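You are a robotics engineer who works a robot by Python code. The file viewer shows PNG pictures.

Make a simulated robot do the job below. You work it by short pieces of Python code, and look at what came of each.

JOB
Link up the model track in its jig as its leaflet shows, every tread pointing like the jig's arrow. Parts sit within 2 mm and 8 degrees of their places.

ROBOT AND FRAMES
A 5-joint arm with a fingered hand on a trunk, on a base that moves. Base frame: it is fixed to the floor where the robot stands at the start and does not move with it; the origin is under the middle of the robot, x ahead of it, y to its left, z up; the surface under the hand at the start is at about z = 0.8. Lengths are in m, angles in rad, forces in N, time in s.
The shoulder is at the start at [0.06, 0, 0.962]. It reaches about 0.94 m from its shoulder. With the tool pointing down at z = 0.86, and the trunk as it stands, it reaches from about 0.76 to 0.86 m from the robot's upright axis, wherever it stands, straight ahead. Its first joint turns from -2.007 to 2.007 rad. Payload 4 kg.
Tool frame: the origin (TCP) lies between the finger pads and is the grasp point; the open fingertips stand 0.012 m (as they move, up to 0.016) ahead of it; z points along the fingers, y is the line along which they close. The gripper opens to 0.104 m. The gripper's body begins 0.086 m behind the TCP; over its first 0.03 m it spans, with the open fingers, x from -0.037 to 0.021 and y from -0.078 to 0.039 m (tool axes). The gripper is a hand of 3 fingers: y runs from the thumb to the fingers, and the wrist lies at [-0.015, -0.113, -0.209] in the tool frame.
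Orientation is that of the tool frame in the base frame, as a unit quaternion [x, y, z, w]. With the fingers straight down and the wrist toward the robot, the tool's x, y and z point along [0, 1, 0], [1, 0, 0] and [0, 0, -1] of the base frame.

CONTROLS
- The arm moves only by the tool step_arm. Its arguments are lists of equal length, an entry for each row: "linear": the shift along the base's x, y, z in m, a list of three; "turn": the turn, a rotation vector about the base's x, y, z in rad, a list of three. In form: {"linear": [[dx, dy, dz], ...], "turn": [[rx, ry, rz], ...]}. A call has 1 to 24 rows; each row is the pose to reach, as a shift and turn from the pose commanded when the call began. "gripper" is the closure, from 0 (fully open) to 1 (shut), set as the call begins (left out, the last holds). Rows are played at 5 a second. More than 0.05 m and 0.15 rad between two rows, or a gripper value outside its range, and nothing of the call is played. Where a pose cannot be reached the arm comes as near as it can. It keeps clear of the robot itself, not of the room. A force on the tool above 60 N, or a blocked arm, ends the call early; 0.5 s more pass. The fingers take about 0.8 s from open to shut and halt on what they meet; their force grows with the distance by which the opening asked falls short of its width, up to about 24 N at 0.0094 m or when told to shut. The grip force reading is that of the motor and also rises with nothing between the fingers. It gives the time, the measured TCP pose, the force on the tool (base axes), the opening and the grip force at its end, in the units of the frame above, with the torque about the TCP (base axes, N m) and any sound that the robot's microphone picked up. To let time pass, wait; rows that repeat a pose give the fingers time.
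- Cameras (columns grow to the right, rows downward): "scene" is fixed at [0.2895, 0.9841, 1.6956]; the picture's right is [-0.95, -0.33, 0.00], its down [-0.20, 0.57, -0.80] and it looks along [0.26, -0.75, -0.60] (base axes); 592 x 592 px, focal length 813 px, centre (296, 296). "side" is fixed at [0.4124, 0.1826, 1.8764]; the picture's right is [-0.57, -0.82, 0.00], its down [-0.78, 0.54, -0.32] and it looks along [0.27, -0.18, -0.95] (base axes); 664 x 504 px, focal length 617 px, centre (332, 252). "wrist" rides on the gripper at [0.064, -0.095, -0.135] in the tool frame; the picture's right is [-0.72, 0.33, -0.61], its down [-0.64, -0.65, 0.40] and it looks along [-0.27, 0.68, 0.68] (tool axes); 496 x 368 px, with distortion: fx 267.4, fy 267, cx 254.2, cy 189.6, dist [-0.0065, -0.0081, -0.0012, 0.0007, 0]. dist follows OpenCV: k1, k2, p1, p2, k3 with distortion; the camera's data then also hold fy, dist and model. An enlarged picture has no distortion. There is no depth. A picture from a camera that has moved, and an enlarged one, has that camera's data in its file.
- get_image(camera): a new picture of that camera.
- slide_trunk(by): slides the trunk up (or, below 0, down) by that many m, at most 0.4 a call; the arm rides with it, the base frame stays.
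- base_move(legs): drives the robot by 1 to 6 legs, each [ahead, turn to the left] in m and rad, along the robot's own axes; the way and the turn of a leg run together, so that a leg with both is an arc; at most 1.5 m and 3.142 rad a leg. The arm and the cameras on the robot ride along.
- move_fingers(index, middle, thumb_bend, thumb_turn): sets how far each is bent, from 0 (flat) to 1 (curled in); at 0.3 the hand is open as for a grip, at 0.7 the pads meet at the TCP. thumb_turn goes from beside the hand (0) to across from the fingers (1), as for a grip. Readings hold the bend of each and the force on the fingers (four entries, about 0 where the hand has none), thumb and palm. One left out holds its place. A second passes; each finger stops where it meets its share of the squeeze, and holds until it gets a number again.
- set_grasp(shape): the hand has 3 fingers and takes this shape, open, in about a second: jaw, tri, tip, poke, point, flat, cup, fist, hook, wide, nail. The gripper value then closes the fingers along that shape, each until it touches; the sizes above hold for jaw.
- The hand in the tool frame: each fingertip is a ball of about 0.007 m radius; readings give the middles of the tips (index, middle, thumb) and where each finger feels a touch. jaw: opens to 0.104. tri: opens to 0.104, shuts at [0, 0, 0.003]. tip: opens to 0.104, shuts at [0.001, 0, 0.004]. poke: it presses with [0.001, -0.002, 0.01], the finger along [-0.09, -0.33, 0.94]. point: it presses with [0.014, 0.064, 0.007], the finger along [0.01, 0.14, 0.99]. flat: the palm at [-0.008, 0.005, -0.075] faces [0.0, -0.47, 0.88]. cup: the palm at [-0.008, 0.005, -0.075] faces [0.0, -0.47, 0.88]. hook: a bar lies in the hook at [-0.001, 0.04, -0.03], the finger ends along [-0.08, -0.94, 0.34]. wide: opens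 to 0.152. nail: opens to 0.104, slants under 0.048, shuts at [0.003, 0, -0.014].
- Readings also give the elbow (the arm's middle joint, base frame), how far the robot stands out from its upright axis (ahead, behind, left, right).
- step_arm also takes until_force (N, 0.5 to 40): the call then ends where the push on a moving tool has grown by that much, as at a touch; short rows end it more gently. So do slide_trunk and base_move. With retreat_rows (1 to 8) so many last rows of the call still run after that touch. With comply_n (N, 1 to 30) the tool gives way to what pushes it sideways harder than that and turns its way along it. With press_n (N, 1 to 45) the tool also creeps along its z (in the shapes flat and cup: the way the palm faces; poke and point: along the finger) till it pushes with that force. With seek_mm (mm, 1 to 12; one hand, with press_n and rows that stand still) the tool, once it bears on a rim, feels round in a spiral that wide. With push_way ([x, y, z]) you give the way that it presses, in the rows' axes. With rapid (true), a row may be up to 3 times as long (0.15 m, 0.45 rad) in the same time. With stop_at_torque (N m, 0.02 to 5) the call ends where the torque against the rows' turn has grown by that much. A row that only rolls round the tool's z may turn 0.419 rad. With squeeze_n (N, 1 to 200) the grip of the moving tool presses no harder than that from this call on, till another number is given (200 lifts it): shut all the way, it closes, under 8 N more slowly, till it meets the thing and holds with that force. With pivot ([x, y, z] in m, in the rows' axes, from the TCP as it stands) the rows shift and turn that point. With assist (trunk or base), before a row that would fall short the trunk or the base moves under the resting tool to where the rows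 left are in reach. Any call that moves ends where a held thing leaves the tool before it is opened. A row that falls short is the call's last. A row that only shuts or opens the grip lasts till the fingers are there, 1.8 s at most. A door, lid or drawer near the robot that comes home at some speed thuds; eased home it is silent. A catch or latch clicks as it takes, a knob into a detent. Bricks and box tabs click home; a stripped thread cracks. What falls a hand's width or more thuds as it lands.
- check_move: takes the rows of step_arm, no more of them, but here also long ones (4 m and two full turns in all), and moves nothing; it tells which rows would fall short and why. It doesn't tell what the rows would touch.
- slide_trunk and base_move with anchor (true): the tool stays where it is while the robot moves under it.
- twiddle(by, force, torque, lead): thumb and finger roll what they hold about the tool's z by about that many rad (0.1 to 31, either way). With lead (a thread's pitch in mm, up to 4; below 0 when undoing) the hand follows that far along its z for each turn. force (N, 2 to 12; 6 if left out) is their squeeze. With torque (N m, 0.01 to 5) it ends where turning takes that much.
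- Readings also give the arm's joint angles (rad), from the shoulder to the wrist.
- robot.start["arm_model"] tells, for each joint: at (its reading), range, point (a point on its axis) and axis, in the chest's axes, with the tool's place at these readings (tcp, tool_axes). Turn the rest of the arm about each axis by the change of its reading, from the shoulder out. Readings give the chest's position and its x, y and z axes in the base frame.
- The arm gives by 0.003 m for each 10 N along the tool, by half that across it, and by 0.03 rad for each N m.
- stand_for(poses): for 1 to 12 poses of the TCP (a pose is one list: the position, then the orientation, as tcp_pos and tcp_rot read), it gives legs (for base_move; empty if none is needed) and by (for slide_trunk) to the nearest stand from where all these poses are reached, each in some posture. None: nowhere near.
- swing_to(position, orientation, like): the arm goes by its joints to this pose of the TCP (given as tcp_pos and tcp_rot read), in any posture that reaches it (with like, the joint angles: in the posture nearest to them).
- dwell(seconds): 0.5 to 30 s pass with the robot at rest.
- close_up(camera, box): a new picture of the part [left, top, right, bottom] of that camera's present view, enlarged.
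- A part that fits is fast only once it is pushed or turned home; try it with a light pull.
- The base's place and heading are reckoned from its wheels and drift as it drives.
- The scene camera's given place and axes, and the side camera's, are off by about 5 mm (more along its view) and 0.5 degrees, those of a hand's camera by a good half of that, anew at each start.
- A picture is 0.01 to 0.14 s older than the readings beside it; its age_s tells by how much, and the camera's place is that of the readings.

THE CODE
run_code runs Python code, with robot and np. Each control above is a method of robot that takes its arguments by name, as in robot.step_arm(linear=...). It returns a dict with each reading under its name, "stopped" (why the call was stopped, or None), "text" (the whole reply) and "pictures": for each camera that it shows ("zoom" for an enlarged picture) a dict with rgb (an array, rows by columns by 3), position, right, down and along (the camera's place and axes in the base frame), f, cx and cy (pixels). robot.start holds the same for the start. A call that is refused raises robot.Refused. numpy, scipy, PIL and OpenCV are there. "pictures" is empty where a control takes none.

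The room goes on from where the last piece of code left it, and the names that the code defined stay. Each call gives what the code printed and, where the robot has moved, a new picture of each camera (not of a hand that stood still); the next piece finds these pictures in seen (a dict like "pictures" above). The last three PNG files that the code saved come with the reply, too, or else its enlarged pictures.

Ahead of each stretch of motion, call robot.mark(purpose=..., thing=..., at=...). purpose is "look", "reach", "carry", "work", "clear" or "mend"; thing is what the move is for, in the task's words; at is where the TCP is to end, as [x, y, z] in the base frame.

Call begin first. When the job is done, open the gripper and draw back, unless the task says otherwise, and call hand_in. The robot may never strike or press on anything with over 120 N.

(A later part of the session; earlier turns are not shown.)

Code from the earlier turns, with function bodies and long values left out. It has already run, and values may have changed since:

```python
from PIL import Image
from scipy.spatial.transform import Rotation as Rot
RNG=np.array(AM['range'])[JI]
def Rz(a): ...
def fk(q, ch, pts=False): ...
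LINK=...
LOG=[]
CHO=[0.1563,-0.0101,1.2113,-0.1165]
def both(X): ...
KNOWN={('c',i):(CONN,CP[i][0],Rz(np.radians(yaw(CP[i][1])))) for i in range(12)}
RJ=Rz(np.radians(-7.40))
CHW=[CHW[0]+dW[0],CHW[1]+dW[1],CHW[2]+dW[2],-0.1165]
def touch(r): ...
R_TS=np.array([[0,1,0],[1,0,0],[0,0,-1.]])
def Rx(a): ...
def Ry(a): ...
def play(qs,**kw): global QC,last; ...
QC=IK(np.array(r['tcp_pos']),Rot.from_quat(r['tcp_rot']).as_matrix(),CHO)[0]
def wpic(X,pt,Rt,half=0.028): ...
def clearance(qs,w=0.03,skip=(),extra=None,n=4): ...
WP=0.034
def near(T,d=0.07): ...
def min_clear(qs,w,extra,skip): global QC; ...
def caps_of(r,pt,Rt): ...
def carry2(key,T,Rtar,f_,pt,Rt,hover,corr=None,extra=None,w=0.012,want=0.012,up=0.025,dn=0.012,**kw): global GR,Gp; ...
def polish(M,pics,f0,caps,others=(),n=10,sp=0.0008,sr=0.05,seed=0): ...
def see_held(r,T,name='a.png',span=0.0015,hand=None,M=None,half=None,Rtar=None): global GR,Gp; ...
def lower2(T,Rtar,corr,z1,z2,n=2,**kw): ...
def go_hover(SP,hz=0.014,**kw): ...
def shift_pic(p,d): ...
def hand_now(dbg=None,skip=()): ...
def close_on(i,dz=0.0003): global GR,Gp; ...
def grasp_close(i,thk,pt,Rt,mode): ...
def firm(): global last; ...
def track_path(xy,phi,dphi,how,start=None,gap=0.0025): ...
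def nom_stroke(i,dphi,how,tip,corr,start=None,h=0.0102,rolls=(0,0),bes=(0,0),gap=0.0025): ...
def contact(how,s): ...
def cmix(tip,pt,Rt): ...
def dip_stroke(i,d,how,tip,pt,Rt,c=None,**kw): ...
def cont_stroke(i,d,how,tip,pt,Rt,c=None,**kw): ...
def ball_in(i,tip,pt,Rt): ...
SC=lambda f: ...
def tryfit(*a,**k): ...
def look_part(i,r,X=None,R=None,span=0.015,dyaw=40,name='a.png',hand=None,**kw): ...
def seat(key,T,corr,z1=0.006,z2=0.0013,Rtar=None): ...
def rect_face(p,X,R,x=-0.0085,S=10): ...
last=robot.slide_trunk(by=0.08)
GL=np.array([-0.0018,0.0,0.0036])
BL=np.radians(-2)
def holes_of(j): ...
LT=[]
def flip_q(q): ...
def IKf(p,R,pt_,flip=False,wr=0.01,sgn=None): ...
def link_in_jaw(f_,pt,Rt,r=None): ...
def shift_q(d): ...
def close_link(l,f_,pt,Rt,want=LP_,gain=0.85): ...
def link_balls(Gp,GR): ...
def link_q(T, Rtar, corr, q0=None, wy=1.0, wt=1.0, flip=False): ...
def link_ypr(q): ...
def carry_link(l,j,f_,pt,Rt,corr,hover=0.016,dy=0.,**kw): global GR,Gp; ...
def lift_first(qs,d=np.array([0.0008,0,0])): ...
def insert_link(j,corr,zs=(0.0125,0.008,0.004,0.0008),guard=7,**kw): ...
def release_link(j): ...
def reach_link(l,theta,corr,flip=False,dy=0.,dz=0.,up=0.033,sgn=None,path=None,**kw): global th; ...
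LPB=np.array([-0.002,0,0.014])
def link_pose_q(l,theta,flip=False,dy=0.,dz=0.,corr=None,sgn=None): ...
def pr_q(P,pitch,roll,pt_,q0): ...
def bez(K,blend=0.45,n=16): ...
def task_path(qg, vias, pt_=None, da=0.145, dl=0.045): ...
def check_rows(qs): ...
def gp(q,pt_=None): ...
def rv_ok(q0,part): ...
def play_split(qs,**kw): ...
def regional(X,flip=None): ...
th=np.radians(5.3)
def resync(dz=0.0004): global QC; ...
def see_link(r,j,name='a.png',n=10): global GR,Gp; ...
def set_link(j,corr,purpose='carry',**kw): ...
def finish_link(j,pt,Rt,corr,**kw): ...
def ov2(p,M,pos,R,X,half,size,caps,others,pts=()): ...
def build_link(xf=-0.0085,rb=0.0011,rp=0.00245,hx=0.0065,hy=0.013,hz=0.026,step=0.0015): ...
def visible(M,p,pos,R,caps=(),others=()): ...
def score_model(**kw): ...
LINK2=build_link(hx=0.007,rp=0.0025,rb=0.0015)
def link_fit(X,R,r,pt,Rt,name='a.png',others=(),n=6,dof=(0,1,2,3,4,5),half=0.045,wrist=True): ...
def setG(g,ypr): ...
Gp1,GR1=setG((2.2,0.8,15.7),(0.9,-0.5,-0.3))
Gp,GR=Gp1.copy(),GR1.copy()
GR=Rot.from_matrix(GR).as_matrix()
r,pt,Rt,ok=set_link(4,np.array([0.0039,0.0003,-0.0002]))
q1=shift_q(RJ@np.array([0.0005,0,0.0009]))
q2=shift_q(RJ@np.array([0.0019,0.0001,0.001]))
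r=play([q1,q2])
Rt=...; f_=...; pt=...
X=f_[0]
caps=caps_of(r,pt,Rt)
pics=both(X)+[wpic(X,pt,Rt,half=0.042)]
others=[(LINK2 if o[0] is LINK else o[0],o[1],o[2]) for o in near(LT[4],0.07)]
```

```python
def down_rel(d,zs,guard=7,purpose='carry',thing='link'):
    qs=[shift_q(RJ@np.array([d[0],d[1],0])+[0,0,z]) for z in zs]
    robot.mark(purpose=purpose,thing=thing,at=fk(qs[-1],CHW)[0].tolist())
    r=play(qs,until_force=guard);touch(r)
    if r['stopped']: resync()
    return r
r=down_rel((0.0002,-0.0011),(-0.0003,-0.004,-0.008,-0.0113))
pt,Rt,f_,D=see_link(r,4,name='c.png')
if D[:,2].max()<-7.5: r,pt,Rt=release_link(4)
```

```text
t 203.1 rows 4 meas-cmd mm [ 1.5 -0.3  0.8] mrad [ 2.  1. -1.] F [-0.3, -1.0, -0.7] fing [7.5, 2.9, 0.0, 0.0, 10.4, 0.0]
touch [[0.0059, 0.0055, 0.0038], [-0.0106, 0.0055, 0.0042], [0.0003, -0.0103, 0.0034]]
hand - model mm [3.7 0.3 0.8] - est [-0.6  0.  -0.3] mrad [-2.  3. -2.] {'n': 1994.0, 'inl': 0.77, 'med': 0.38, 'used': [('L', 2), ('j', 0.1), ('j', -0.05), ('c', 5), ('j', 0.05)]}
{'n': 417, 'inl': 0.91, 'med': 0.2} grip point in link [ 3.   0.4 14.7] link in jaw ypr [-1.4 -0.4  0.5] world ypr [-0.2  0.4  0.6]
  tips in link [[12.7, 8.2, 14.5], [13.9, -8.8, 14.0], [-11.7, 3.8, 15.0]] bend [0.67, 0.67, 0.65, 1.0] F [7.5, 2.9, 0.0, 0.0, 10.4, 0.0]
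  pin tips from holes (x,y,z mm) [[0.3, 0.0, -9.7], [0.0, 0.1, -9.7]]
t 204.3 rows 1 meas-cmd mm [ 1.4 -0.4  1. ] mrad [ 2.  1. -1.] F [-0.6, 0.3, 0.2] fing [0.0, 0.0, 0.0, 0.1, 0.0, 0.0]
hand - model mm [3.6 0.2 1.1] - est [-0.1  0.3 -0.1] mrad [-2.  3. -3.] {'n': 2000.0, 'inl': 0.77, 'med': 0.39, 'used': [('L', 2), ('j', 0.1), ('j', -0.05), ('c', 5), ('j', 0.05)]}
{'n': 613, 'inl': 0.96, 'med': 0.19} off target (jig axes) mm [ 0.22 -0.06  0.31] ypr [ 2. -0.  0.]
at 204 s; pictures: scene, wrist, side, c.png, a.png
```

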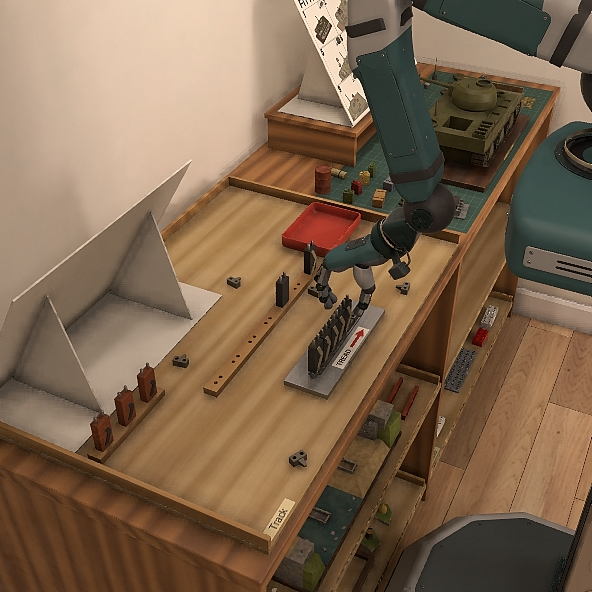

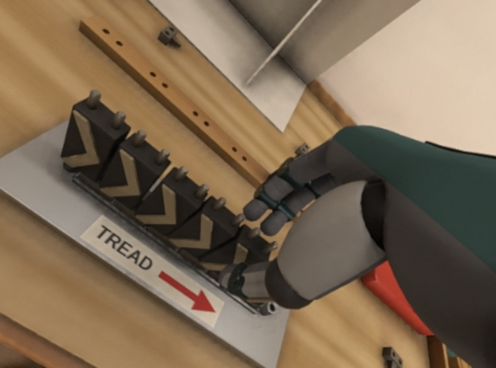

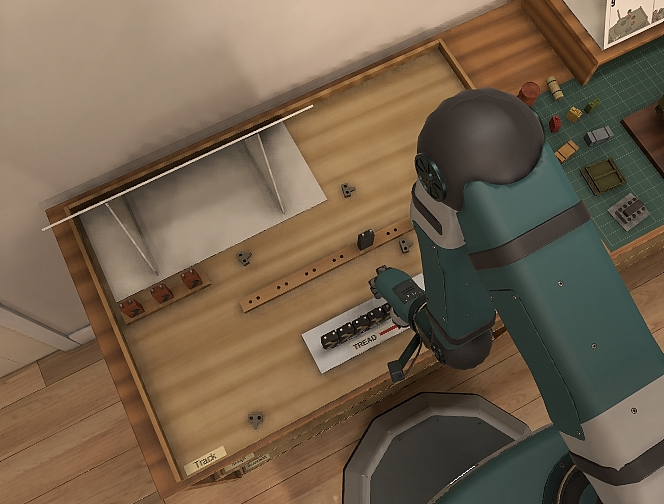

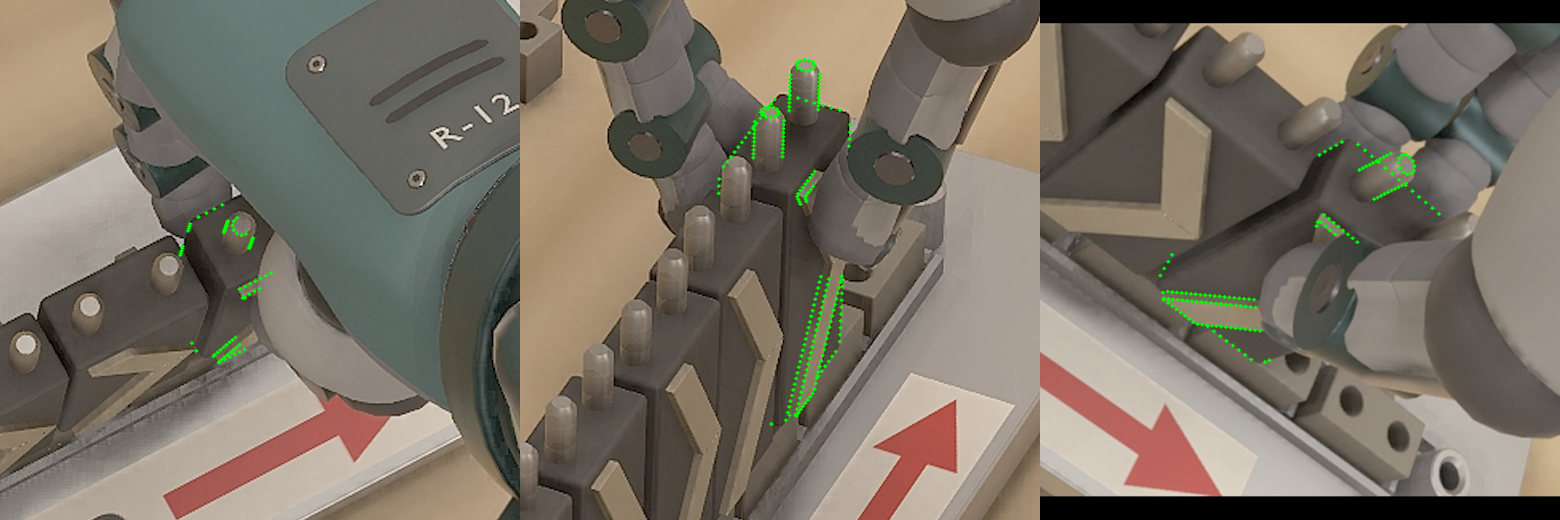

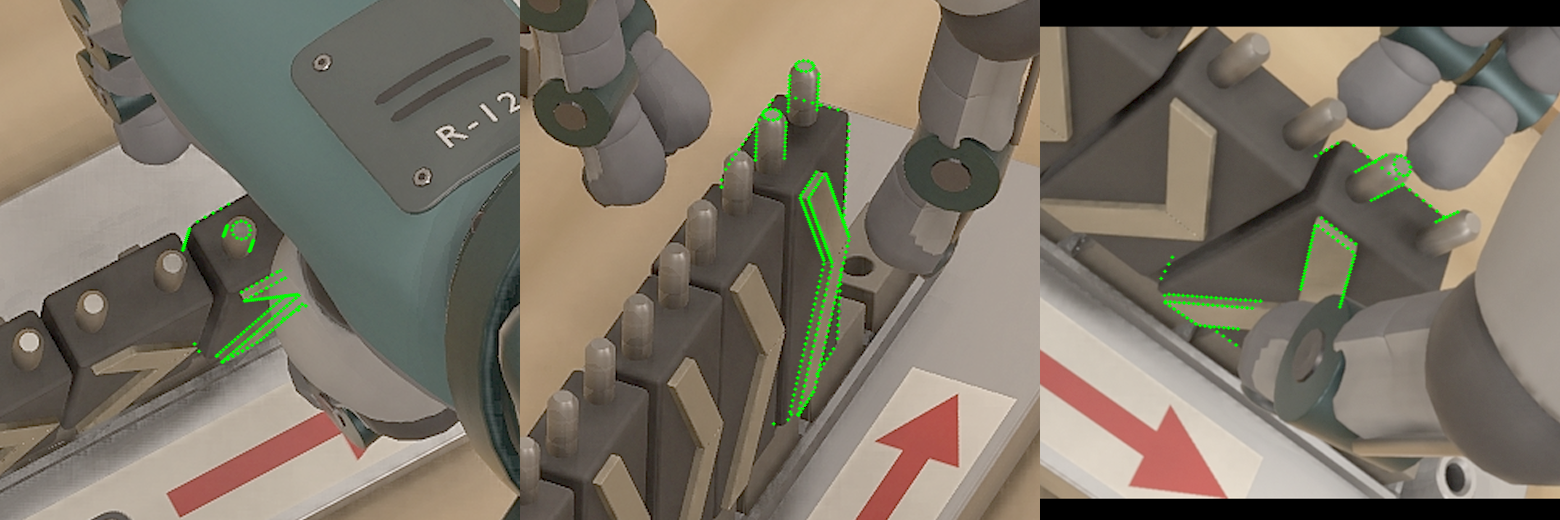

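```python
print(RNG,QC,BL,R_TS,WP,np.degrees(th))
for l in (4,6): print(Rot.from_matrix(RJ.T@KNOWN[('l',l)][2]).as_euler('ZYX',degrees=True).round(1))
```

```text
[[-1.9548  1.9548]
 [-0.3142  2.7053]
 [ 0.0349  2.5656]
 [-2.0071  2.0071]
 [-3.002   3.002 ]] [-0.0263  1.1467  2.3856 -1.0601  0.0208] -0.03490658503988659 [[ 0.  1.  0.]
 [ 1.  0.  0.]
 [ 0.  0. -1.]] 0.034 0.5
[-180.    0.    0.]
[0. 0. 0.]
at 204 s; pictures: none, as the robot has not moved
```

```python
WANT=LPB.copy();Gs=(Gp.copy(),GR.copy())
corrR=np.array([0.003,0,-0.001]);corrF=np.array([0.0006,0.0002,-0.001])
X4,R4=KNOWN[('l',4)][1:]
for t in (-2,0,1,2,3,4,5,6):
    qg=link_pose_q(4,np.radians(t),corr=corrR);p,R=fk(qg,CHW)
    for name,GR_ in (('rigid',R.T@R4),('aligned',R_TS@Ry(-BL)@Rx(-np.radians(t))@Rz(np.pi))):
        GR=Rot.from_matrix(GR_).as_matrix();Gp=GL-GR@WANT;out=[]
        for j in (5,6):
            for q0 in ([-0.3,1.25,1.55,1.07,-2.72],[0.1,1.25,1.55,1.07,2.72]):
                try:
                    q=link_q(LT[j],RJ,corrF,q0=np.array(q0));out.append((j,link_ypr(q).tolist(),round(q[4],2)))
                except Exception as e: out.append((j,'x'))
        print('  ',t,name,out)
Gp,GR=Gs
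```

```text
skew 1.3 ik 0.0 0.03 [ 0.03  1.14  2.03 -0.71 -0.06]
   -2 rigid [(5, [1.7, -0.0, -1.5], np.float64(0.4)), (5, 'x'), (6, [-0.9, -0.0, 0.8], np.float64(0.33)), (6, 'x')]
   -2 aligned [(5, [2.4, -0.1, -2.2], np.float64(0.41)), (5, 'x'), (6, [-0.2, -0.0, 0.2], np.float64(0.35)), (6, 'x')]
skew -1.4 ik 0.0 0.03 [-0.45  2.38  1.71 -0.26  2.71]
   0 rigid [(5, [2.0, -0.1, -1.8], np.float64(0.46)), (5, 'x'), (6, [-0.5, -0.0, 0.5], np.float64(0.39)), (6, 'x')]
   0 aligned [(5, [1.2, -0.0, -1.1], np.float64(0.44)), (5, 'x'), (6, [-1.3, -0.0, 1.2], np.float64(0.38)), (6, 'x')]
skew -2.8 ik 0.0 0.03 [-0.44  2.38  1.71 -0.26  2.73]
   1 rigid [(5, [2.2, -0.1, -2.0], np.float64(0.49)), (5, 'x'), (6, [-0.4, -0.0, 0.3], np.float64(0.43)), (6, 'x')]
   1 aligned [(5, [0.6, -0.0, -0.6], np.float64(0.45)), (5, 'x'), (6, [-1.9, -0.1, 1.7], np.float64(0.39)), (6, 'x')]
skew -4.1 ik 0.0 0.03 [-0.44  2.39  1.71 -0.26  2.76]
   2 rigid [(5, [2.3, -0.1, -2.1], np.float64(0.52)), (5, 'x'), (6, [-0.2, -0.0, 0.2], np.float64(0.46)), (6, 'x')]
   2 aligned [(5, [0.1, -0.0, -0.1], np.float64(0.47)), (5, 'x'), (6, [-2.5, -0.1, 2.3], np.float64(0.4)), (6, 'x')]
skew -5.5 ik 0.0 0.03 [-0.44  2.39  1.71 -0.27  2.79]
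   3 rigid [(5, [2.5, -0.1, -2.3], np.float64(0.55)), (5, [2.5, -0.1, -2.3], np.float64(-0.29)), (6, [-0.0, -0.0, 0.0], np.float64(0.49)), (6, 'x')]
   3 aligned [(5, [-0.5, 0.0, 0.5], np.float64(0.48)), (5, 'x'), (6, [-3.0, -0.1, 2.8], np.float64(0.41)), (6, 'x')]
skew -6.8 ik 0.0 0.03 [-0.44  2.39  1.71 -0.27  2.82]
   4 rigid [(5, [2.6, -0.1, -2.4], np.float64(0.59)), (5, [2.6, -0.1, -2.4], np.float64(-0.26)), (6, [0.1, 0.0, -0.1], np.float64(0.52)), (6, 'x')]
   4 aligned [(5, [-1.1, 0.1, 1.0], np.float64(0.49)), (5, 'x'), (6, [-3.6, -0.1, 3.3], np.float64(0.43)), (6, 'x')]
skew -8.2 ik 0.0 0.03 [-0.44  2.39  1.72 -0.27  2.84]
   5 rigid [(5, [2.8, -0.1, -2.6], np.float64(0.62)), (5, [2.8, -0.1, -2.6], np.float64(-0.23)), (6, [0.3, 0.0, -0.2], np.float64(0.55)), (6, 'x')]
   5 aligned [(5, [-1.7, 0.1, 1.5], np.float64(0.51)), (5, 'x'), (6, [-4.2, -0.0, 3.8], np.float64(0.44)), (6, 'x')]
skew -9.5 ik 0.0 0.04 [-0.43  2.39  1.72 -0.28  2.87]
   6 rigid [(5, [2.9, -0.1, -2.7], np.float64(0.65)), (5, [2.9, -0.1, -2.7], np.float64(-0.2)), (6, [0.4, 0.0, -0.4], np.float64(0.58)), (6, [0.4, 0.0, -0.4], np.float64(-0.26))]
   6 aligned [(5, [-2.2, 0.1, 2.0], np.float64(0.52)), (5, 'x'), (6, [-4.8, -0.0, 4.4], np.float64(0.45)), (6, 'x')]
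at 204 s; pictures: none, as the robot has not moved
```

```python
q0=np.array(robot.start['arm_model']['at'])[[0,1,3,5,6]]
p,R=fk(QC,CHO);Rm=Rot.from_quat(last['tcp_rot']).as_matrix()
print(((np.array(last['tcp_pos'])-p)*1000).round(1),(Rot.from_matrix(Rm@R.T).as_rotvec()*1000).round(0),'expected [1.4 -0.4 1.0] [2 1 -1]')
# which globals do my helpers read?  (to avoid overwriting them)
import types,builtins,dis
used=set()
def names(co):
    for i in dis.get_instructions(co):
        if i.opname in('LOAD_GLOBAL',): used.add(i.argval)
    for c in co.co_consts:
        if isinstance(c,types.CodeType): names(c)
for n_,v_ in list(globals().items()):
    if isinstance(v_,types.FunctionType) and v_.__globals__ is globals(): names(v_.__code__)
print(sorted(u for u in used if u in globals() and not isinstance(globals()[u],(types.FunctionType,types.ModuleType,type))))
```

```text
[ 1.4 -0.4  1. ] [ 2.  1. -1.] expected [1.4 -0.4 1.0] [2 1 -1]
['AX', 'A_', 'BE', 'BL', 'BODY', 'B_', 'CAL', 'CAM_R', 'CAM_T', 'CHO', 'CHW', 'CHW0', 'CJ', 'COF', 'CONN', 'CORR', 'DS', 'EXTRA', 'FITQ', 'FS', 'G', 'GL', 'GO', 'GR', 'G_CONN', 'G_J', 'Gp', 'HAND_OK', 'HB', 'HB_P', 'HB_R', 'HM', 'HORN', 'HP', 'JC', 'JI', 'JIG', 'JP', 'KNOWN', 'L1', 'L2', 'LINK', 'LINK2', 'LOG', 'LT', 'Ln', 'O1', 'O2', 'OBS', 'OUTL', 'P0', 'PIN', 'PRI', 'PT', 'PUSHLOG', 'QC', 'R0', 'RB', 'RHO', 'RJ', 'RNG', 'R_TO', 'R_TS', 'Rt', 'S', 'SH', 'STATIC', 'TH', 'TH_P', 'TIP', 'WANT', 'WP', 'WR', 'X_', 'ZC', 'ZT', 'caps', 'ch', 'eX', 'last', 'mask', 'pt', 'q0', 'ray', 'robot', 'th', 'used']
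at 204 s; pictures: none, as the robot has not moved
```

```python
def who(nm):
    out=[]
    def has(co): return any(i.opname=='LOAD_GLOBAL' and i.argval==nm for i in dis.get_instructions(co)) or any(has(c) for c in co.co_consts if isinstance(c,types.CodeType))
    return [n for n,v in list(globals().items()) if isinstance(v,types.FunctionType) and v.__globals__ is globals() and has(v.__code__)]
for nm_ in ('used','caps','ray','Rt','pt','S','G','ch','mask','X_','TH'): print(nm_,who(nm_))
def plan_flip():
    global Gp,GR
    Gs=(Gp.copy(),GR.copy())
    for t in (0,2,3,4,5,6):
        qg=link_pose_q(4,np.radians(t),corr=corrR);p,R=fk(qg,CHW)
        for name,GR_ in (('rigid',R.T@R4),('aligned',R_TS@Ry(-BL)@Rx(-np.radians(t))@Rz(np.pi))):
            GR=Rot.from_matrix(GR_).as_matrix();Gp=GL-GR@WANT;out=[]
            for j in (5,6):
                for qq in ([-0.1,1.25,1.55,1.07,-2.72],[0.1,1.25,1.55,1.07,2.72]):
                    try:
                        q=link_q(LT[j],RJ,corrF,q0=np.array(qq));out.append((j,link_ypr(q).tolist(),float(round(q[4],2))))
                    except Exception as e: out.append((j,'x'))
            print('  ',t,name,out)
    Gp,GR=Gs
plan_flip()
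```

```text
used ['names']
caps ['score_model']
ray ['onz', 'tri', 'vert']
Rt ['tl']
pt ['tl']
S ['zoom_at']
G ['score']
ch ['score']
mask ['score']
X_ ['xba', 'T3']
TH ['thumb_q', 'thumb_corr', 'stroke', 'to_start']
skew -1.4 ik 0.0 0.03 [ 0.04  1.15  2.03 -0.71 -0.  ]
   0 rigid [(5, [-1.2, -0.4, -5.3], -3.0), (5, [8.4, -0.3, 5.2], 3.0), (6, [-5.8, -0.2, -5.3], -3.0), (6, [3.8, -0.5, 5.2], 3.0)]
   0 aligned [(5, [-2.6, -0.5, -5.2], -3.0), (5, [7.0, -0.3, 5.2], 3.0), (6, [-7.2, -0.3, -5.2], -3.0), (6, [2.3, -0.5, 5.2], 3.0)]
skew -4.1 ik 0.0 0.03 [ 0.04  1.15  2.03 -0.72  0.05]
   2 rigid [(5, [1.3, -0.2, -3.3], -3.0), (5, [10.8, -0.7, 7.2], 3.0), (6, [-3.4, -0.0, -3.3], -3.0), (6, [6.2, -0.9, 7.1], 3.0)]
   2 aligned [(5, [-2.9, -0.3, -3.2], -3.0), (5, [6.7, -0.4, 7.2], 3.0), (6, [-7.5, -0.2, -3.3], -3.0), (6, [2.1, -0.7, 7.2], 3.0)]
skew -5.5 ik 0.0 0.03 [ 0.04  1.15  2.03 -0.72  0.08]
   3 rigid [(5, [2.5, -0.1, -2.3], -3.0), (5, [12.0, -0.9, 8.2], 3.0), (6, [-2.2, 0.0, -2.3], -3.0), (6, [7.3, -1.2, 8.1], 3.0)]
   3 aligned [(5, [-3.0, -0.2, -2.3], -3.0), (5, [6.6, -0.5, 8.2], 3.0), (6, [-7.7, -0.1, -2.3], -3.0), (6, [1.9, -0.8, 8.2], 3.0)]
skew -6.8 ik 0.0 0.03 [ 0.05  1.15  2.03 -0.72  0.11]
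   4 rigid [(5, [2.6, -0.1, -2.4], -2.96), (5, [13.2, -1.1, 9.2], 3.0), (6, [-1.0, 0.0, -1.3], -3.0), (6, [8.5, -1.4, 9.1], 3.0)]
   4 aligned [(5, [-3.1, -0.1, -1.3], -3.0), (5, [6.4, -0.5, 9.2], 3.0), (6, [-7.8, -0.1, -1.3], -3.0), (6, [1.8, -0.9, 9.2], 3.0)]
skew -8.2 ik 0.0 0.03 [ 0.05  1.15  2.03 -0.73  0.14]
   5 rigid [(5, [2.8, -0.1, -2.6], -2.93), (5, [14.3, -1.3, 10.2], 3.0), (6, [0.2, 0.0, -0.3], -3.0), (6, [9.7, -1.7, 10.1], 3.0)]
   5 aligned [(5, [-3.3, -0.0, -0.3], -3.0), (5, [6.3, -0.6, 10.2], 3.0), (6, [-7.9, -0.0, -0.3], -3.0), (6, [1.7, -1.0, 10.2], 3.0)]
skew -9.5 ik 0.0 0.04 [ 0.05  1.15  2.03 -0.73  0.16]
   6 rigid [(5, [2.9, -0.1, -2.7], -2.9), (5, [15.4, -1.6, 11.2], 3.0), (6, [0.4, 0.0, -0.4], -2.97), (6, [10.8, -2.0, 11.0], 3.0)]
   6 aligned [(5, [-3.4, 0.1, 0.7], -3.0), (5, [6.2, -0.7, 11.2], 3.0), (6, [-8.1, 0.0, 0.7], -3.0), (6, [1.5, -1.1, 11.1], 3.0)]
at 204 s; pictures: none, as the robot has not moved
```

```python
WANT=LPB.copy()
r,pt,Rt,f_=reach_link(4,5.0,corrR,up=0.038)
```

```text
skew -8.2 ik 0.0 0.03 [ 0.05  1.15  2.03 -0.73  0.14]
transit (0.92, 0.15, 0.75) mid clearance 8.0 rows 8
clearance [(('L', 4), 3.1, 2), (('l', 4), 4.2, 6), (('L', 3), 9.7, 1), (('L', 2), 31.5, 1), ('rack', 34.5, 8), (('p', 4), 42.3, 1)] of 8
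t 206.3 rows 8 meas-cmd mm [ 1.7 -1.2  1. ] mrad [ 1. -2. -4.] F [-0.2, 0.6, 0.1] fing [0.0, 0.0, 0.0, 0.0, 0.0, 0.0]
hand - model mm [ 3.4 -0.7  1.1] - est [-0.7 -0.3  0.3] mrad [ 1. -3. -1.] {'n': 593.0, 'inl': 0.94, 'med': 0.33, 'used': [('l', 4), ('l', 6), ('c', 0)]}
{'n': 430, 'inl': 0.92, 'med': 0.18} grip point in link [-2.5  0.6 16.1] link in jaw ypr [8.1 0.2 0.2] world ypr [179.9  -0.1  -0.2]
  tips in link [[-27.1, -3.2, 17.5], [-25.0, 13.2, 15.9], [21.8, -4.5, 15.4]] bend [0.57, 0.57, 0.58, 1.0] F [0.0, 0.0, 0.0, 0.0, 0.0, 0.0]
at 206 s; pictures: scene, wrist, side, a.png
```

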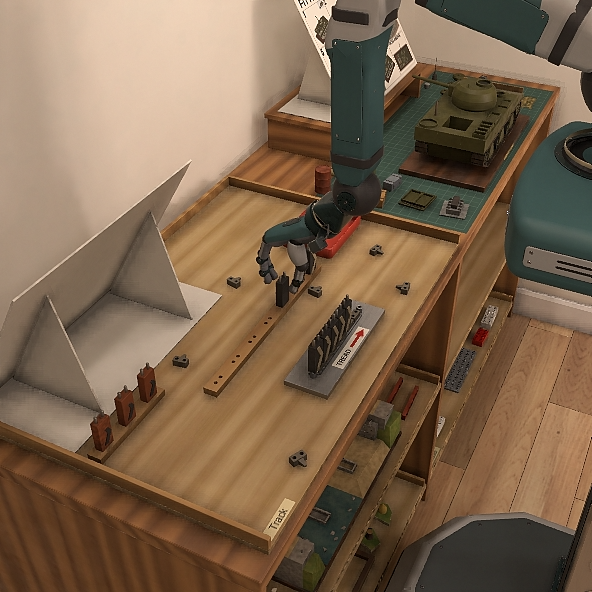

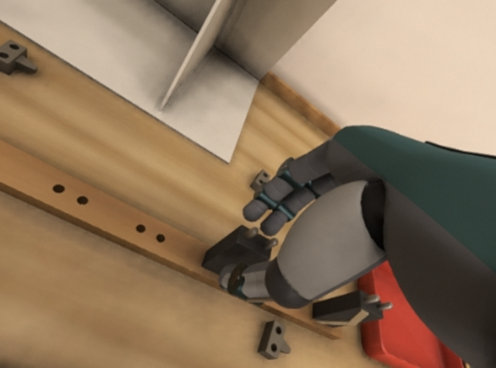

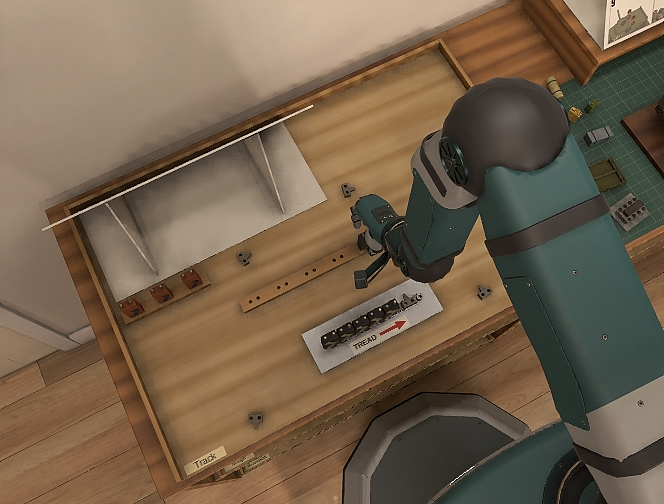

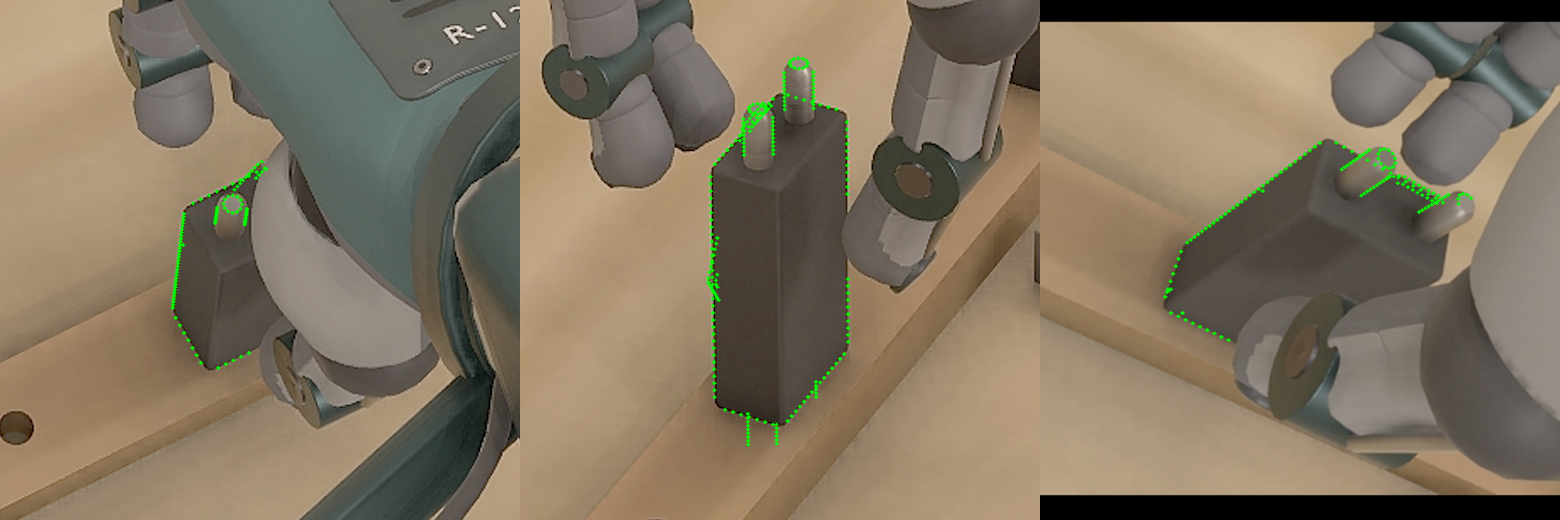

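```python
r,pt,Rt,f_=close_link(4,f_,pt,Rt,want=WANT)
```

```text
t 207.2 rows 2 meas-cmd mm [ 1.  -1.7  0.2] mrad [ 1. -3. -4.] F [-0.3, -0.8, 0.6] fing [1.2, 0.5, 0.1, 0.0, 1.6, 0.0]
touch [[0.0058, 0.0053, 0.0052], [-0.0131, 0.0085, 0.0039], [-0.0003, -0.01, 0.0048]]
0.0105 0.4
grip 10.1 [7.0, 2.2, 0.0, 0.0, 9.1, 0.0] [[0.0047, 0.0061, 0.0039], [-0.0116, 0.0081, 0.0044], [0.0015, -0.01, 0.0034]]
hand - model mm [ 3.3 -0.5  0.7] - est [-0.   0.2  0. ] mrad [ 1. -4.  0.] {'n': 490.0, 'inl': 0.93, 'med': 0.32, 'used': [('c', 0), ('l', 6)]}
{'n': 405, 'inl': 0.85, 'med': 0.27} grip point in link [-3.4 -0.3 13.5] link in jaw ypr [ 7.3 -0.9  0.3] world ypr [179.1   1.1  -0.4]
  tips in link [[-14.2, -6.3, 13.7], [-15.3, 10.1, 12.8], [11.5, -4.7, 13.9]] bend [0.67, 0.65, 0.65, 1.0] F [7.0, 2.2, 0.0, 0.0, 9.1, 0.0]
at 208 s; pictures: scene, wrist, side, b.png
```

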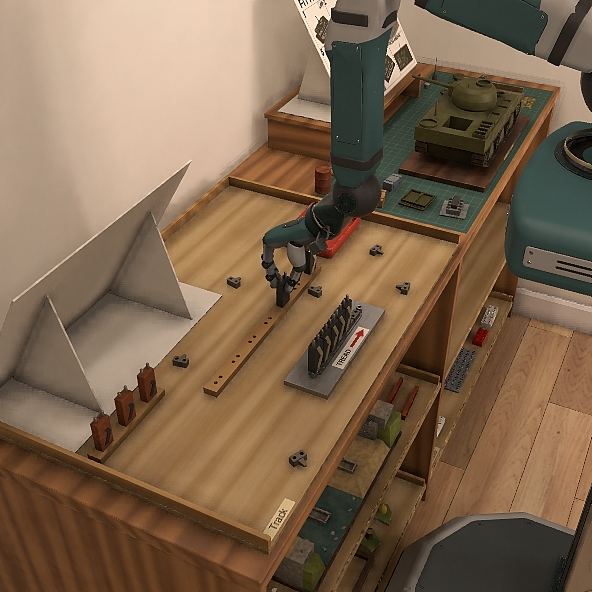

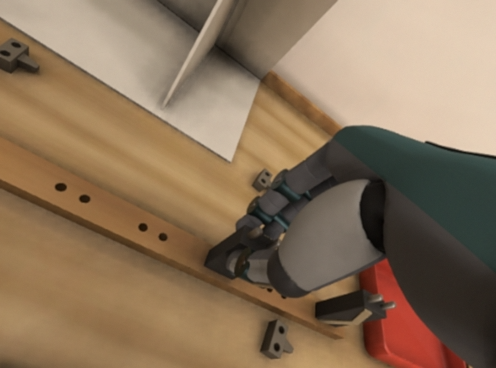

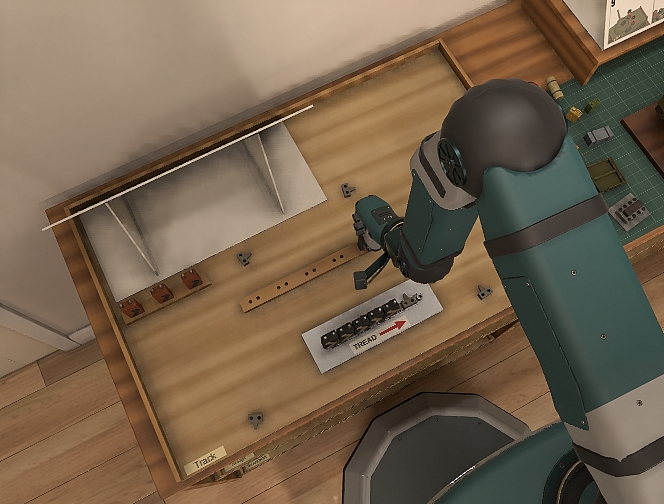

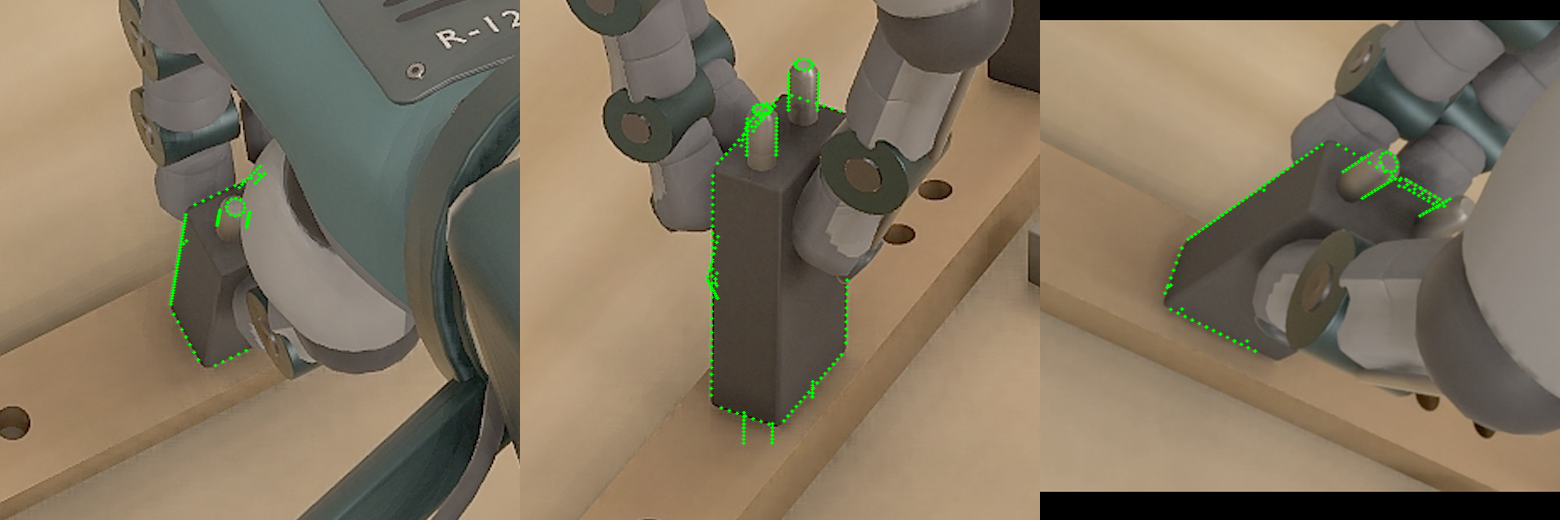

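```python
Gp=Rt.T@(f_[0]-pt);GR=Rot.from_matrix(Rt.T@f_[1]).as_matrix();L4=KNOWN.pop(('l',4))
def plan_flipcarry(j,hover=0.018,dy=-0.004):
    qh=link_q(LT[j]+RJ@[0,dy,hover],RJ,corrF,q0=np.array([-0.1,1.25,1.55,1.07,-2.85]),wt=2.0);print(qh.round(2),link_ypr(qh))
    a=gp(QC);b=gp(qh);right=RJ@np.array([0,-1.,0]);up=np.array([0,0,1.])
    vias=[(a+up*0.03,0.),(a+(b-a)*0.25+up*0.058,0.25),(a+(b-a)*0.62+up*0.042+right*0.012,0.7),(b+up*0.022+right*0.012,1.0)]
    qs=task_path(qh,vias,da=0.135)
    print('elbow max',max(q[2] for q in qs).round(2),'roll',min(q[4] for q in qs).round(3),'q6',max(q[3] for q in qs).round(2))
    res=clearance(qs,0.015,extra=link_balls(Gp,GR),skip=['rack'],n=8)
    for q in qs: print((gp(q)).round(3),q.round(2),link_ypr(q))
    return qs
qs=plan_flipcarry(5)
```

```text
[-0.03  1.13  1.72  0.95 -2.99] [ 3.1  0.  -0.7]
elbow max 2.09 roll -2.992 q6 0.96
clearance [(('L', 4), 4.8, 30), ('table', 5.1, 1), (('p', 4), 8.1, 30), (('p', 5), 8.4, 30), ('jig', 19.9, 30), (('p', 3), 26.2, 30), (('L', 3), 30.9, 30), (('L', 2), 44.3, 21)] of 30
[ 0.682 -0.077  0.874] [ 0.05  1.13  2.05 -0.72  0.14] [179.1   0.9  -0.3]
[ 0.681 -0.076  0.889] [ 0.05  1.08  2.08 -0.7   0.12] [179.9   0.5   0.2]
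[ 0.676 -0.076  0.901] [ 0.04  1.03  2.09 -0.61  0.01] [-174.6   -2.6    4. ]
[ 0.671 -0.076  0.907] [ 0.03  0.99  2.09 -0.52 -0.11] [-168.9   -6.     7.2]
[ 0.666 -0.075  0.912] [ 0.02  0.97  2.09 -0.44 -0.22] [-163.1   -9.7    9.8]
[ 0.662 -0.075  0.917] [ 0.01  0.94  2.08 -0.36 -0.34] [-157.2  -13.4   11.9]
[ 0.657 -0.075  0.921] [ 0.    0.93  2.07 -0.29 -0.45] [-151.2  -17.2   13.3]
[ 0.652 -0.075  0.924] [-0.01  0.92  2.06 -0.21 -0.56] [-144.9  -21.    14.1]
[ 0.648 -0.075  0.926] [-0.02  0.91  2.04 -0.14 -0.68] [-138.3  -24.6   14.3]
[ 0.644 -0.075  0.928] [-0.02  0.91  2.03 -0.07 -0.79] [-131.3  -28.1   13.7]
[ 0.639 -0.076  0.929] [-0.03  0.91  2.01 -0.01 -0.91] [-123.8  -31.2   12.4]
[ 0.635 -0.076  0.929] [-0.04  0.91  1.99  0.06 -1.03] [-115.9  -33.9   10.4]
[ 0.631 -0.077  0.929] [-0.04  0.91  1.98  0.12 -1.14] [-107.4  -36.     7.8]
[ 0.627 -0.077  0.929] [-0.05  0.92  1.96  0.18 -1.26] [-98.5 -37.5   4.5]
[ 0.622 -0.078  0.929] [-0.05  0.93  1.95  0.24 -1.38] [-89.3 -38.3   0.9]
[ 0.618 -0.078  0.928] [-0.06  0.93  1.93  0.3  -1.5 ] [-80.  -38.2  -2.8]
[ 0.614 -0.079  0.928] [-0.06  0.94  1.92  0.36 -1.62] [-70.8 -37.4  -6.4]
[ 0.609 -0.079  0.928] [-0.06  0.95  1.9   0.41 -1.74] [-61.9 -35.7  -9.7]
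[ 0.604 -0.08   0.927] [-0.06  0.96  1.89  0.47 -1.86] [-53.6 -33.4 -12.3]
[ 0.599 -0.08   0.926] [-0.06  0.97  1.88  0.53 -1.98] [-45.8 -30.4 -14.2]
[ 0.594 -0.08   0.926] [-0.06  0.98  1.87  0.58 -2.1 ] [-38.6 -27.  -15.3]
[ 0.588 -0.08   0.925] [-0.05  0.99  1.85  0.64 -2.23] [-31.9 -23.2 -15.5]
[ 0.582 -0.08   0.924] [-0.05  1.    1.84  0.7  -2.36] [-25.7 -19.2 -15. ]
[ 0.575 -0.079  0.923] [-0.04  1.01  1.83  0.75 -2.48] [-19.8 -15.1 -13.6]
[ 0.569 -0.079  0.922] [-0.03  1.02  1.82  0.81 -2.61] [-14.3 -11.  -11.5]
[ 0.562 -0.078  0.921] [-0.02  1.04  1.8   0.86 -2.74] [-8.9 -7.  -8.5]
[ 0.555 -0.077  0.919] [-0.01  1.06  1.78  0.92 -2.87] [-3.7 -3.3 -4.9]
[ 0.549 -0.074  0.912] [-0.01  1.09  1.75  0.96 -2.98] [ 1.3 -0.2 -1.1]
[ 0.549 -0.069  0.903] [-0.02  1.12  1.74  0.96 -2.99] [ 2.6  0.  -0.7]
[ 0.55  -0.065  0.897] [-0.03  1.13  1.72  0.95 -2.99] [ 3.1  0.  -0.7]
at 208 s; pictures: none, as the robot has not moved
```

```python
robot.mark(purpose='carry',thing='link',at=fk(qs[-1],CHW)[0].tolist())
r=play_split(qs);touch(r);pt,Rt,f_,D=see_link(r,5)
```

```text
first part 23 of 30
t 212.8 rows 23 meas-cmd mm [-1.1 -0.6  1.4] mrad [ 1.  1. -3.] F [-0.7, 1.0, -0.5] fing [8.0, 1.9, 0.1, 0.0, 9.9, 0.1]
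first part 7 of 7
t 214.6 rows 7 meas-cmd mm [ 1.6 -0.9  0.9] mrad [ 3.  3. -1.] F [-0.2, -0.3, 0.5] fing [7.8, 1.9, 0.0, 0.0, 9.6, 0.0]
touch [[0.0045, 0.0062, 0.0053], [-0.0124, 0.0087, 0.003], [0.0006, -0.0091, 0.0033]]
hand - model mm [ 0.8 -0.7  0.6] - est [-0.4  0.1 -0.6] mrad [ 7.  0. -2.] {'n': 2029.0, 'inl': 0.69, 'med': 0.52, 'used': [('j', -0.1), ('L', 0), ('c', 2), ('j', -0.05), ('L', 2)]}
{'n': 333, 'inl': 0.87, 'med': 0.23} grip point in link [-3.7 -0.3 14.1] link in jaw ypr [ 6.8 -0.5  0.4] world ypr [ 2.6 -0.4 -0.4]
  tips in link [[-14.5, -6.4, 14.4], [-15.0, 11.1, 13.2], [11.3, -4.2, 14.6]] bend [0.67, 0.65, 0.65, 1.0] F [7.8, 1.9, 0.0, 0.0, 9.6, 0.0]
  pin tips from holes (x,y,z mm) [[0.6, -4.5, 8.2], [1.3, -4.7, 8.4]]
at 215 s; pictures: scene, wrist, side, a.png
```

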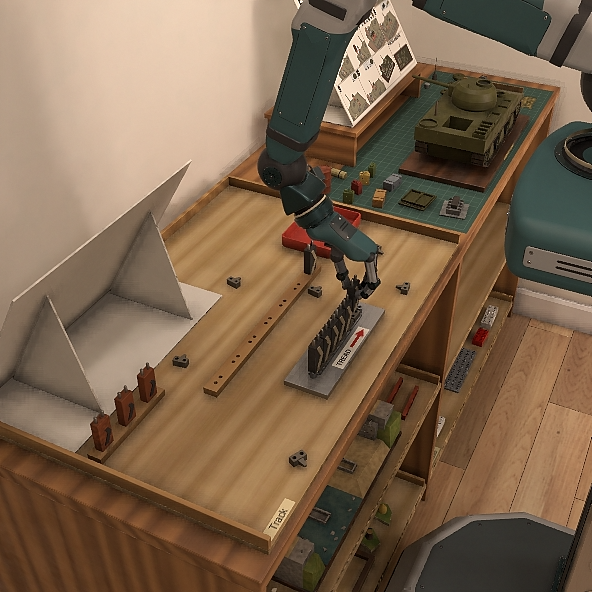

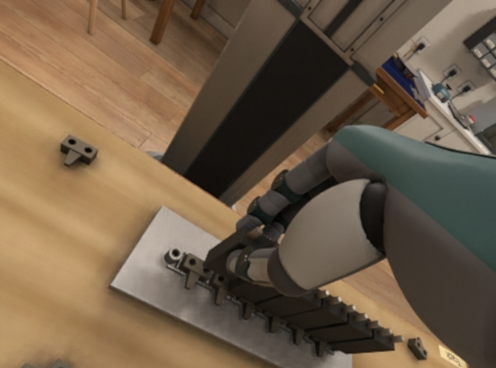

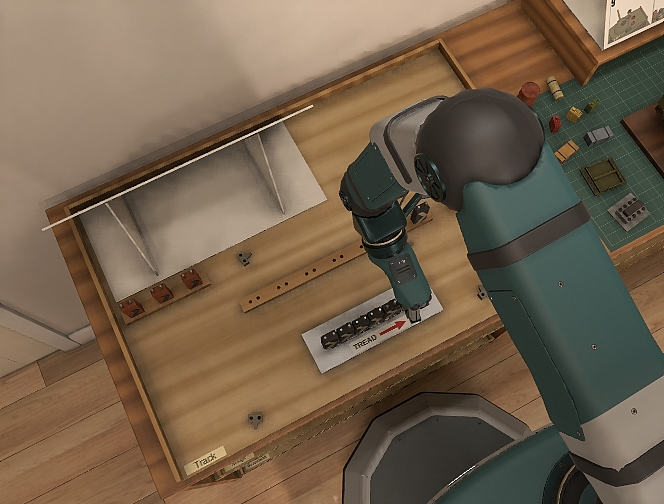

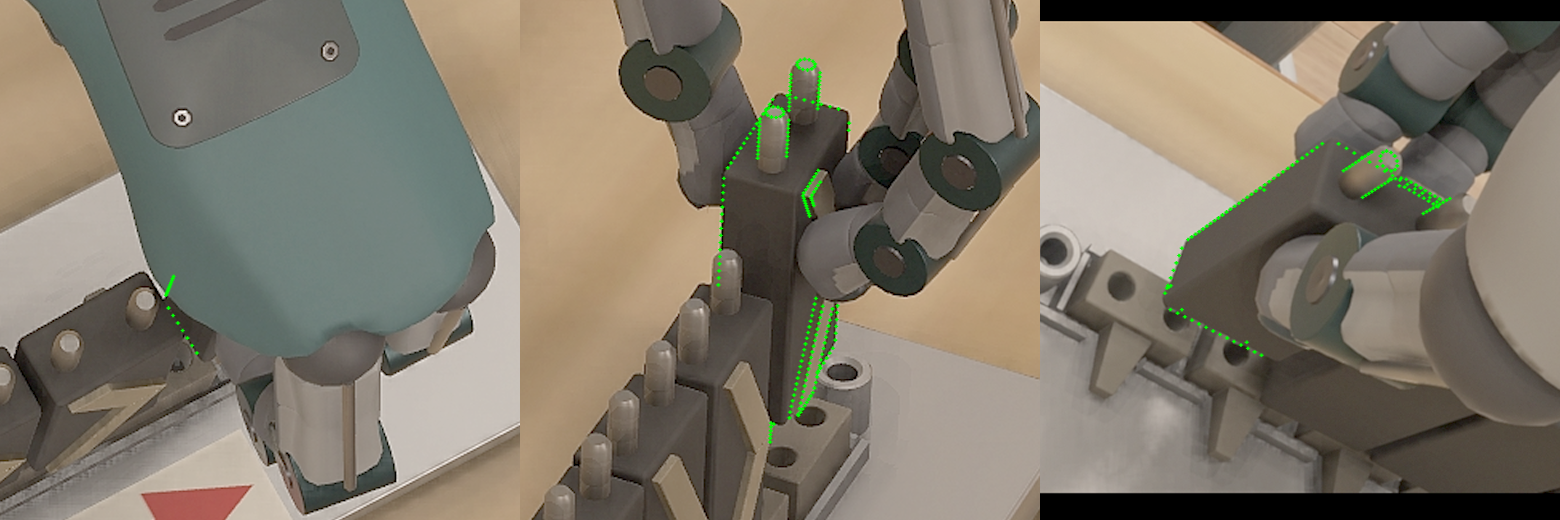

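```python
def align_link(j,corr,z=0.013,**kw):
    robot.mark(purpose='carry',thing='link',at=(LT[j]+[0,0,0.025]).tolist())
    q1=link_q(LT[j]+[0,0,z],RJ,corr,q0=QC,**kw);print('ypr',link_ypr(q1),q1.round(3));r=play([(QC+q1)/2,q1]);return (r,*see_link(r,j,name='b.png'))
GR=Rot.from_matrix(GR).as_matrix()
r,pt,Rt,f_,D=align_link(5,np.array([0.0008,-0.0007,0.0005]),wt=2.0)
```

```text
ypr [ 3.5 -0.  -0.8] [-0.046  1.153  1.709  0.956 -2.992]
t 215.5 rows 2 meas-cmd mm [ 1.5 -0.6  1.6] mrad [-2.  2. -4.] F [-0.3, -0.1, -0.1] fing [7.8, 1.9, 0.0, 0.1, 9.8, 0.0]
hand - model mm [ 0.8 -0.4  0.4] - est [-0.3 -0.1 -0.7] mrad [ 5.  0. -4.] {'n': 1992.0, 'inl': 0.68, 'med': 0.54, 'used': [('j', -0.1), ('L', 0), ('c', 2), ('j', -0.05), ('L', 2)]}
{'n': 305, 'inl': 0.91, 'med': 0.19} grip point in link [-4.1  0.  14.4] link in jaw ypr [ 6.9 -0.4  0.5] world ypr [ 3.3 -0.1 -0.6]
  tips in link [[-15.0, -6.0, 14.7], [-15.5, 11.4, 13.5], [10.8, -3.9, 14.8]] bend [0.67, 0.65, 0.65, 1.0] F [7.8, 1.9, 0.0, 0.1, 9.8, 0.0]
  pin tips from holes (x,y,z mm) [[0.1, 0.2, 1.8], [1.0, 0.1, 2.0]]
at 215 s; pictures: scene, wrist, side, b.png
```

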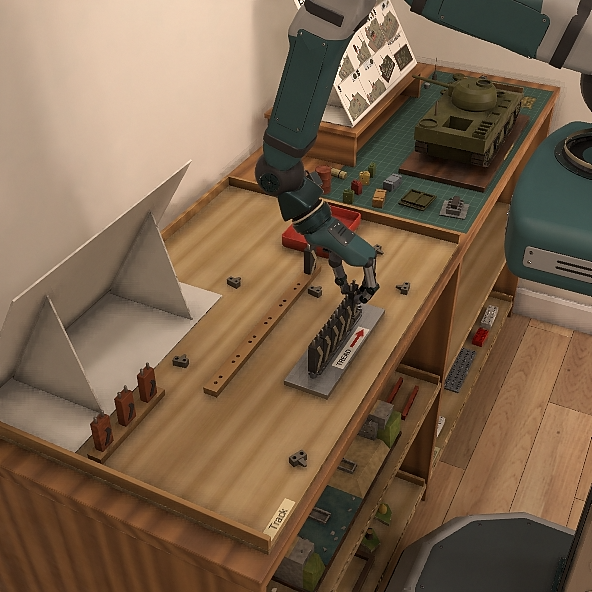

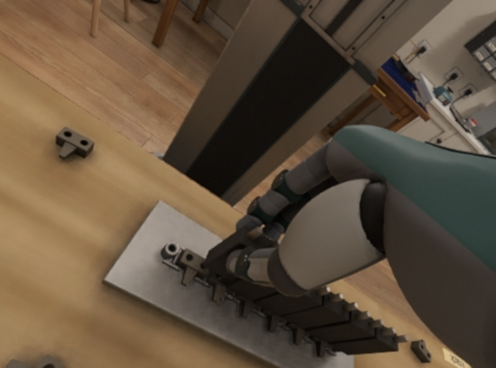

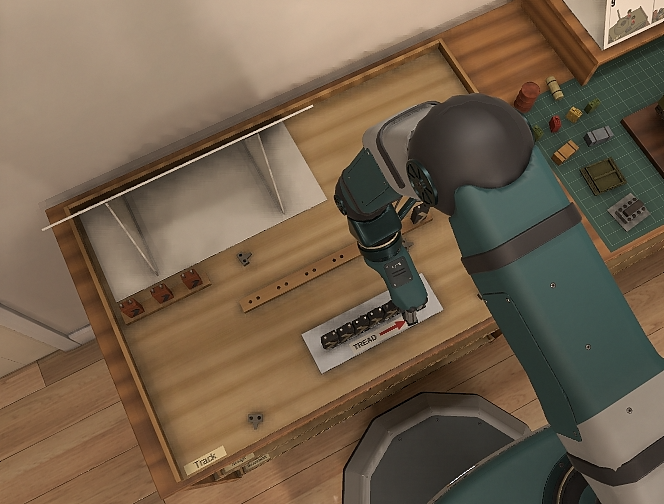

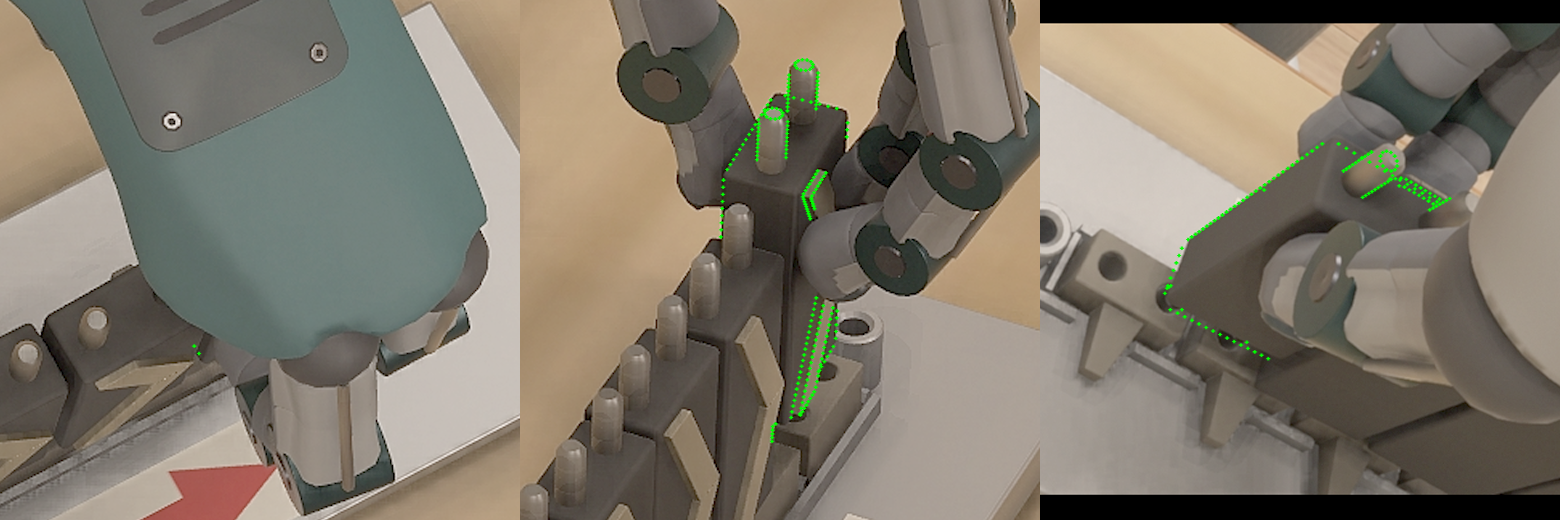

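```python
r=down_rel((-0.0004,-0.0001),(-0.001,-0.005,-0.009,-0.012))
pt,Rt,f_,D=see_link(r,5,name='c.png')
if D[:,2].max()<-7.5: r,pt,Rt=release_link(5)
```

```text
STOPPED stopped in row 4: the force on the tool changed by as much as was asked; the commanded pose now lies on the row's line, as far along as the tool got []
t 216.7 rows 4 meas-cmd mm [0. 0. 0.] mrad [ 0. -0. -0.] F [0.5, 1.0, 0.1] fing [8.2, 2.1, 0.1, 0.0, 10.5, 0.0]
touch [[0.0054, 0.0053, 0.0042], [-0.0117, 0.0082, 0.0039], [0.0002, -0.0102, 0.0024]]
resync [0.2 1.2 0.4]
hand - model mm [ 0.4 -0.4  0.4] - est [0.5 0.3 0.7] mrad [ 4.  1. -4.] {'n': 2041.0, 'inl': 0.69, 'med': 0.52, 'used': [('j', -0.1), ('L', 0), ('c', 2), ('j', -0.05), ('L', 2)]}
{'n': 331, 'inl': 0.89, 'med': 0.2} grip point in link [-4.  -0.4 13.5] link in jaw ypr [ 6.4 -0.7 -1.6] world ypr [2.8 0.2 1.5]
  tips in link [[-14.8, -6.5, 13.9], [-15.3, 11.7, 13.1], [11.0, -4.1, 14.1]] bend [0.67, 0.66, 0.65, 1.0] F [8.2, 2.1, 0.1, 0.0, 10.5, 0.0]
  pin tips from holes (x,y,z mm) [[-1.1, 2.2, 0.3], [-0.4, 2.0, 0.0]]
at 217 s; pictures: scene, wrist, side, c.png
```

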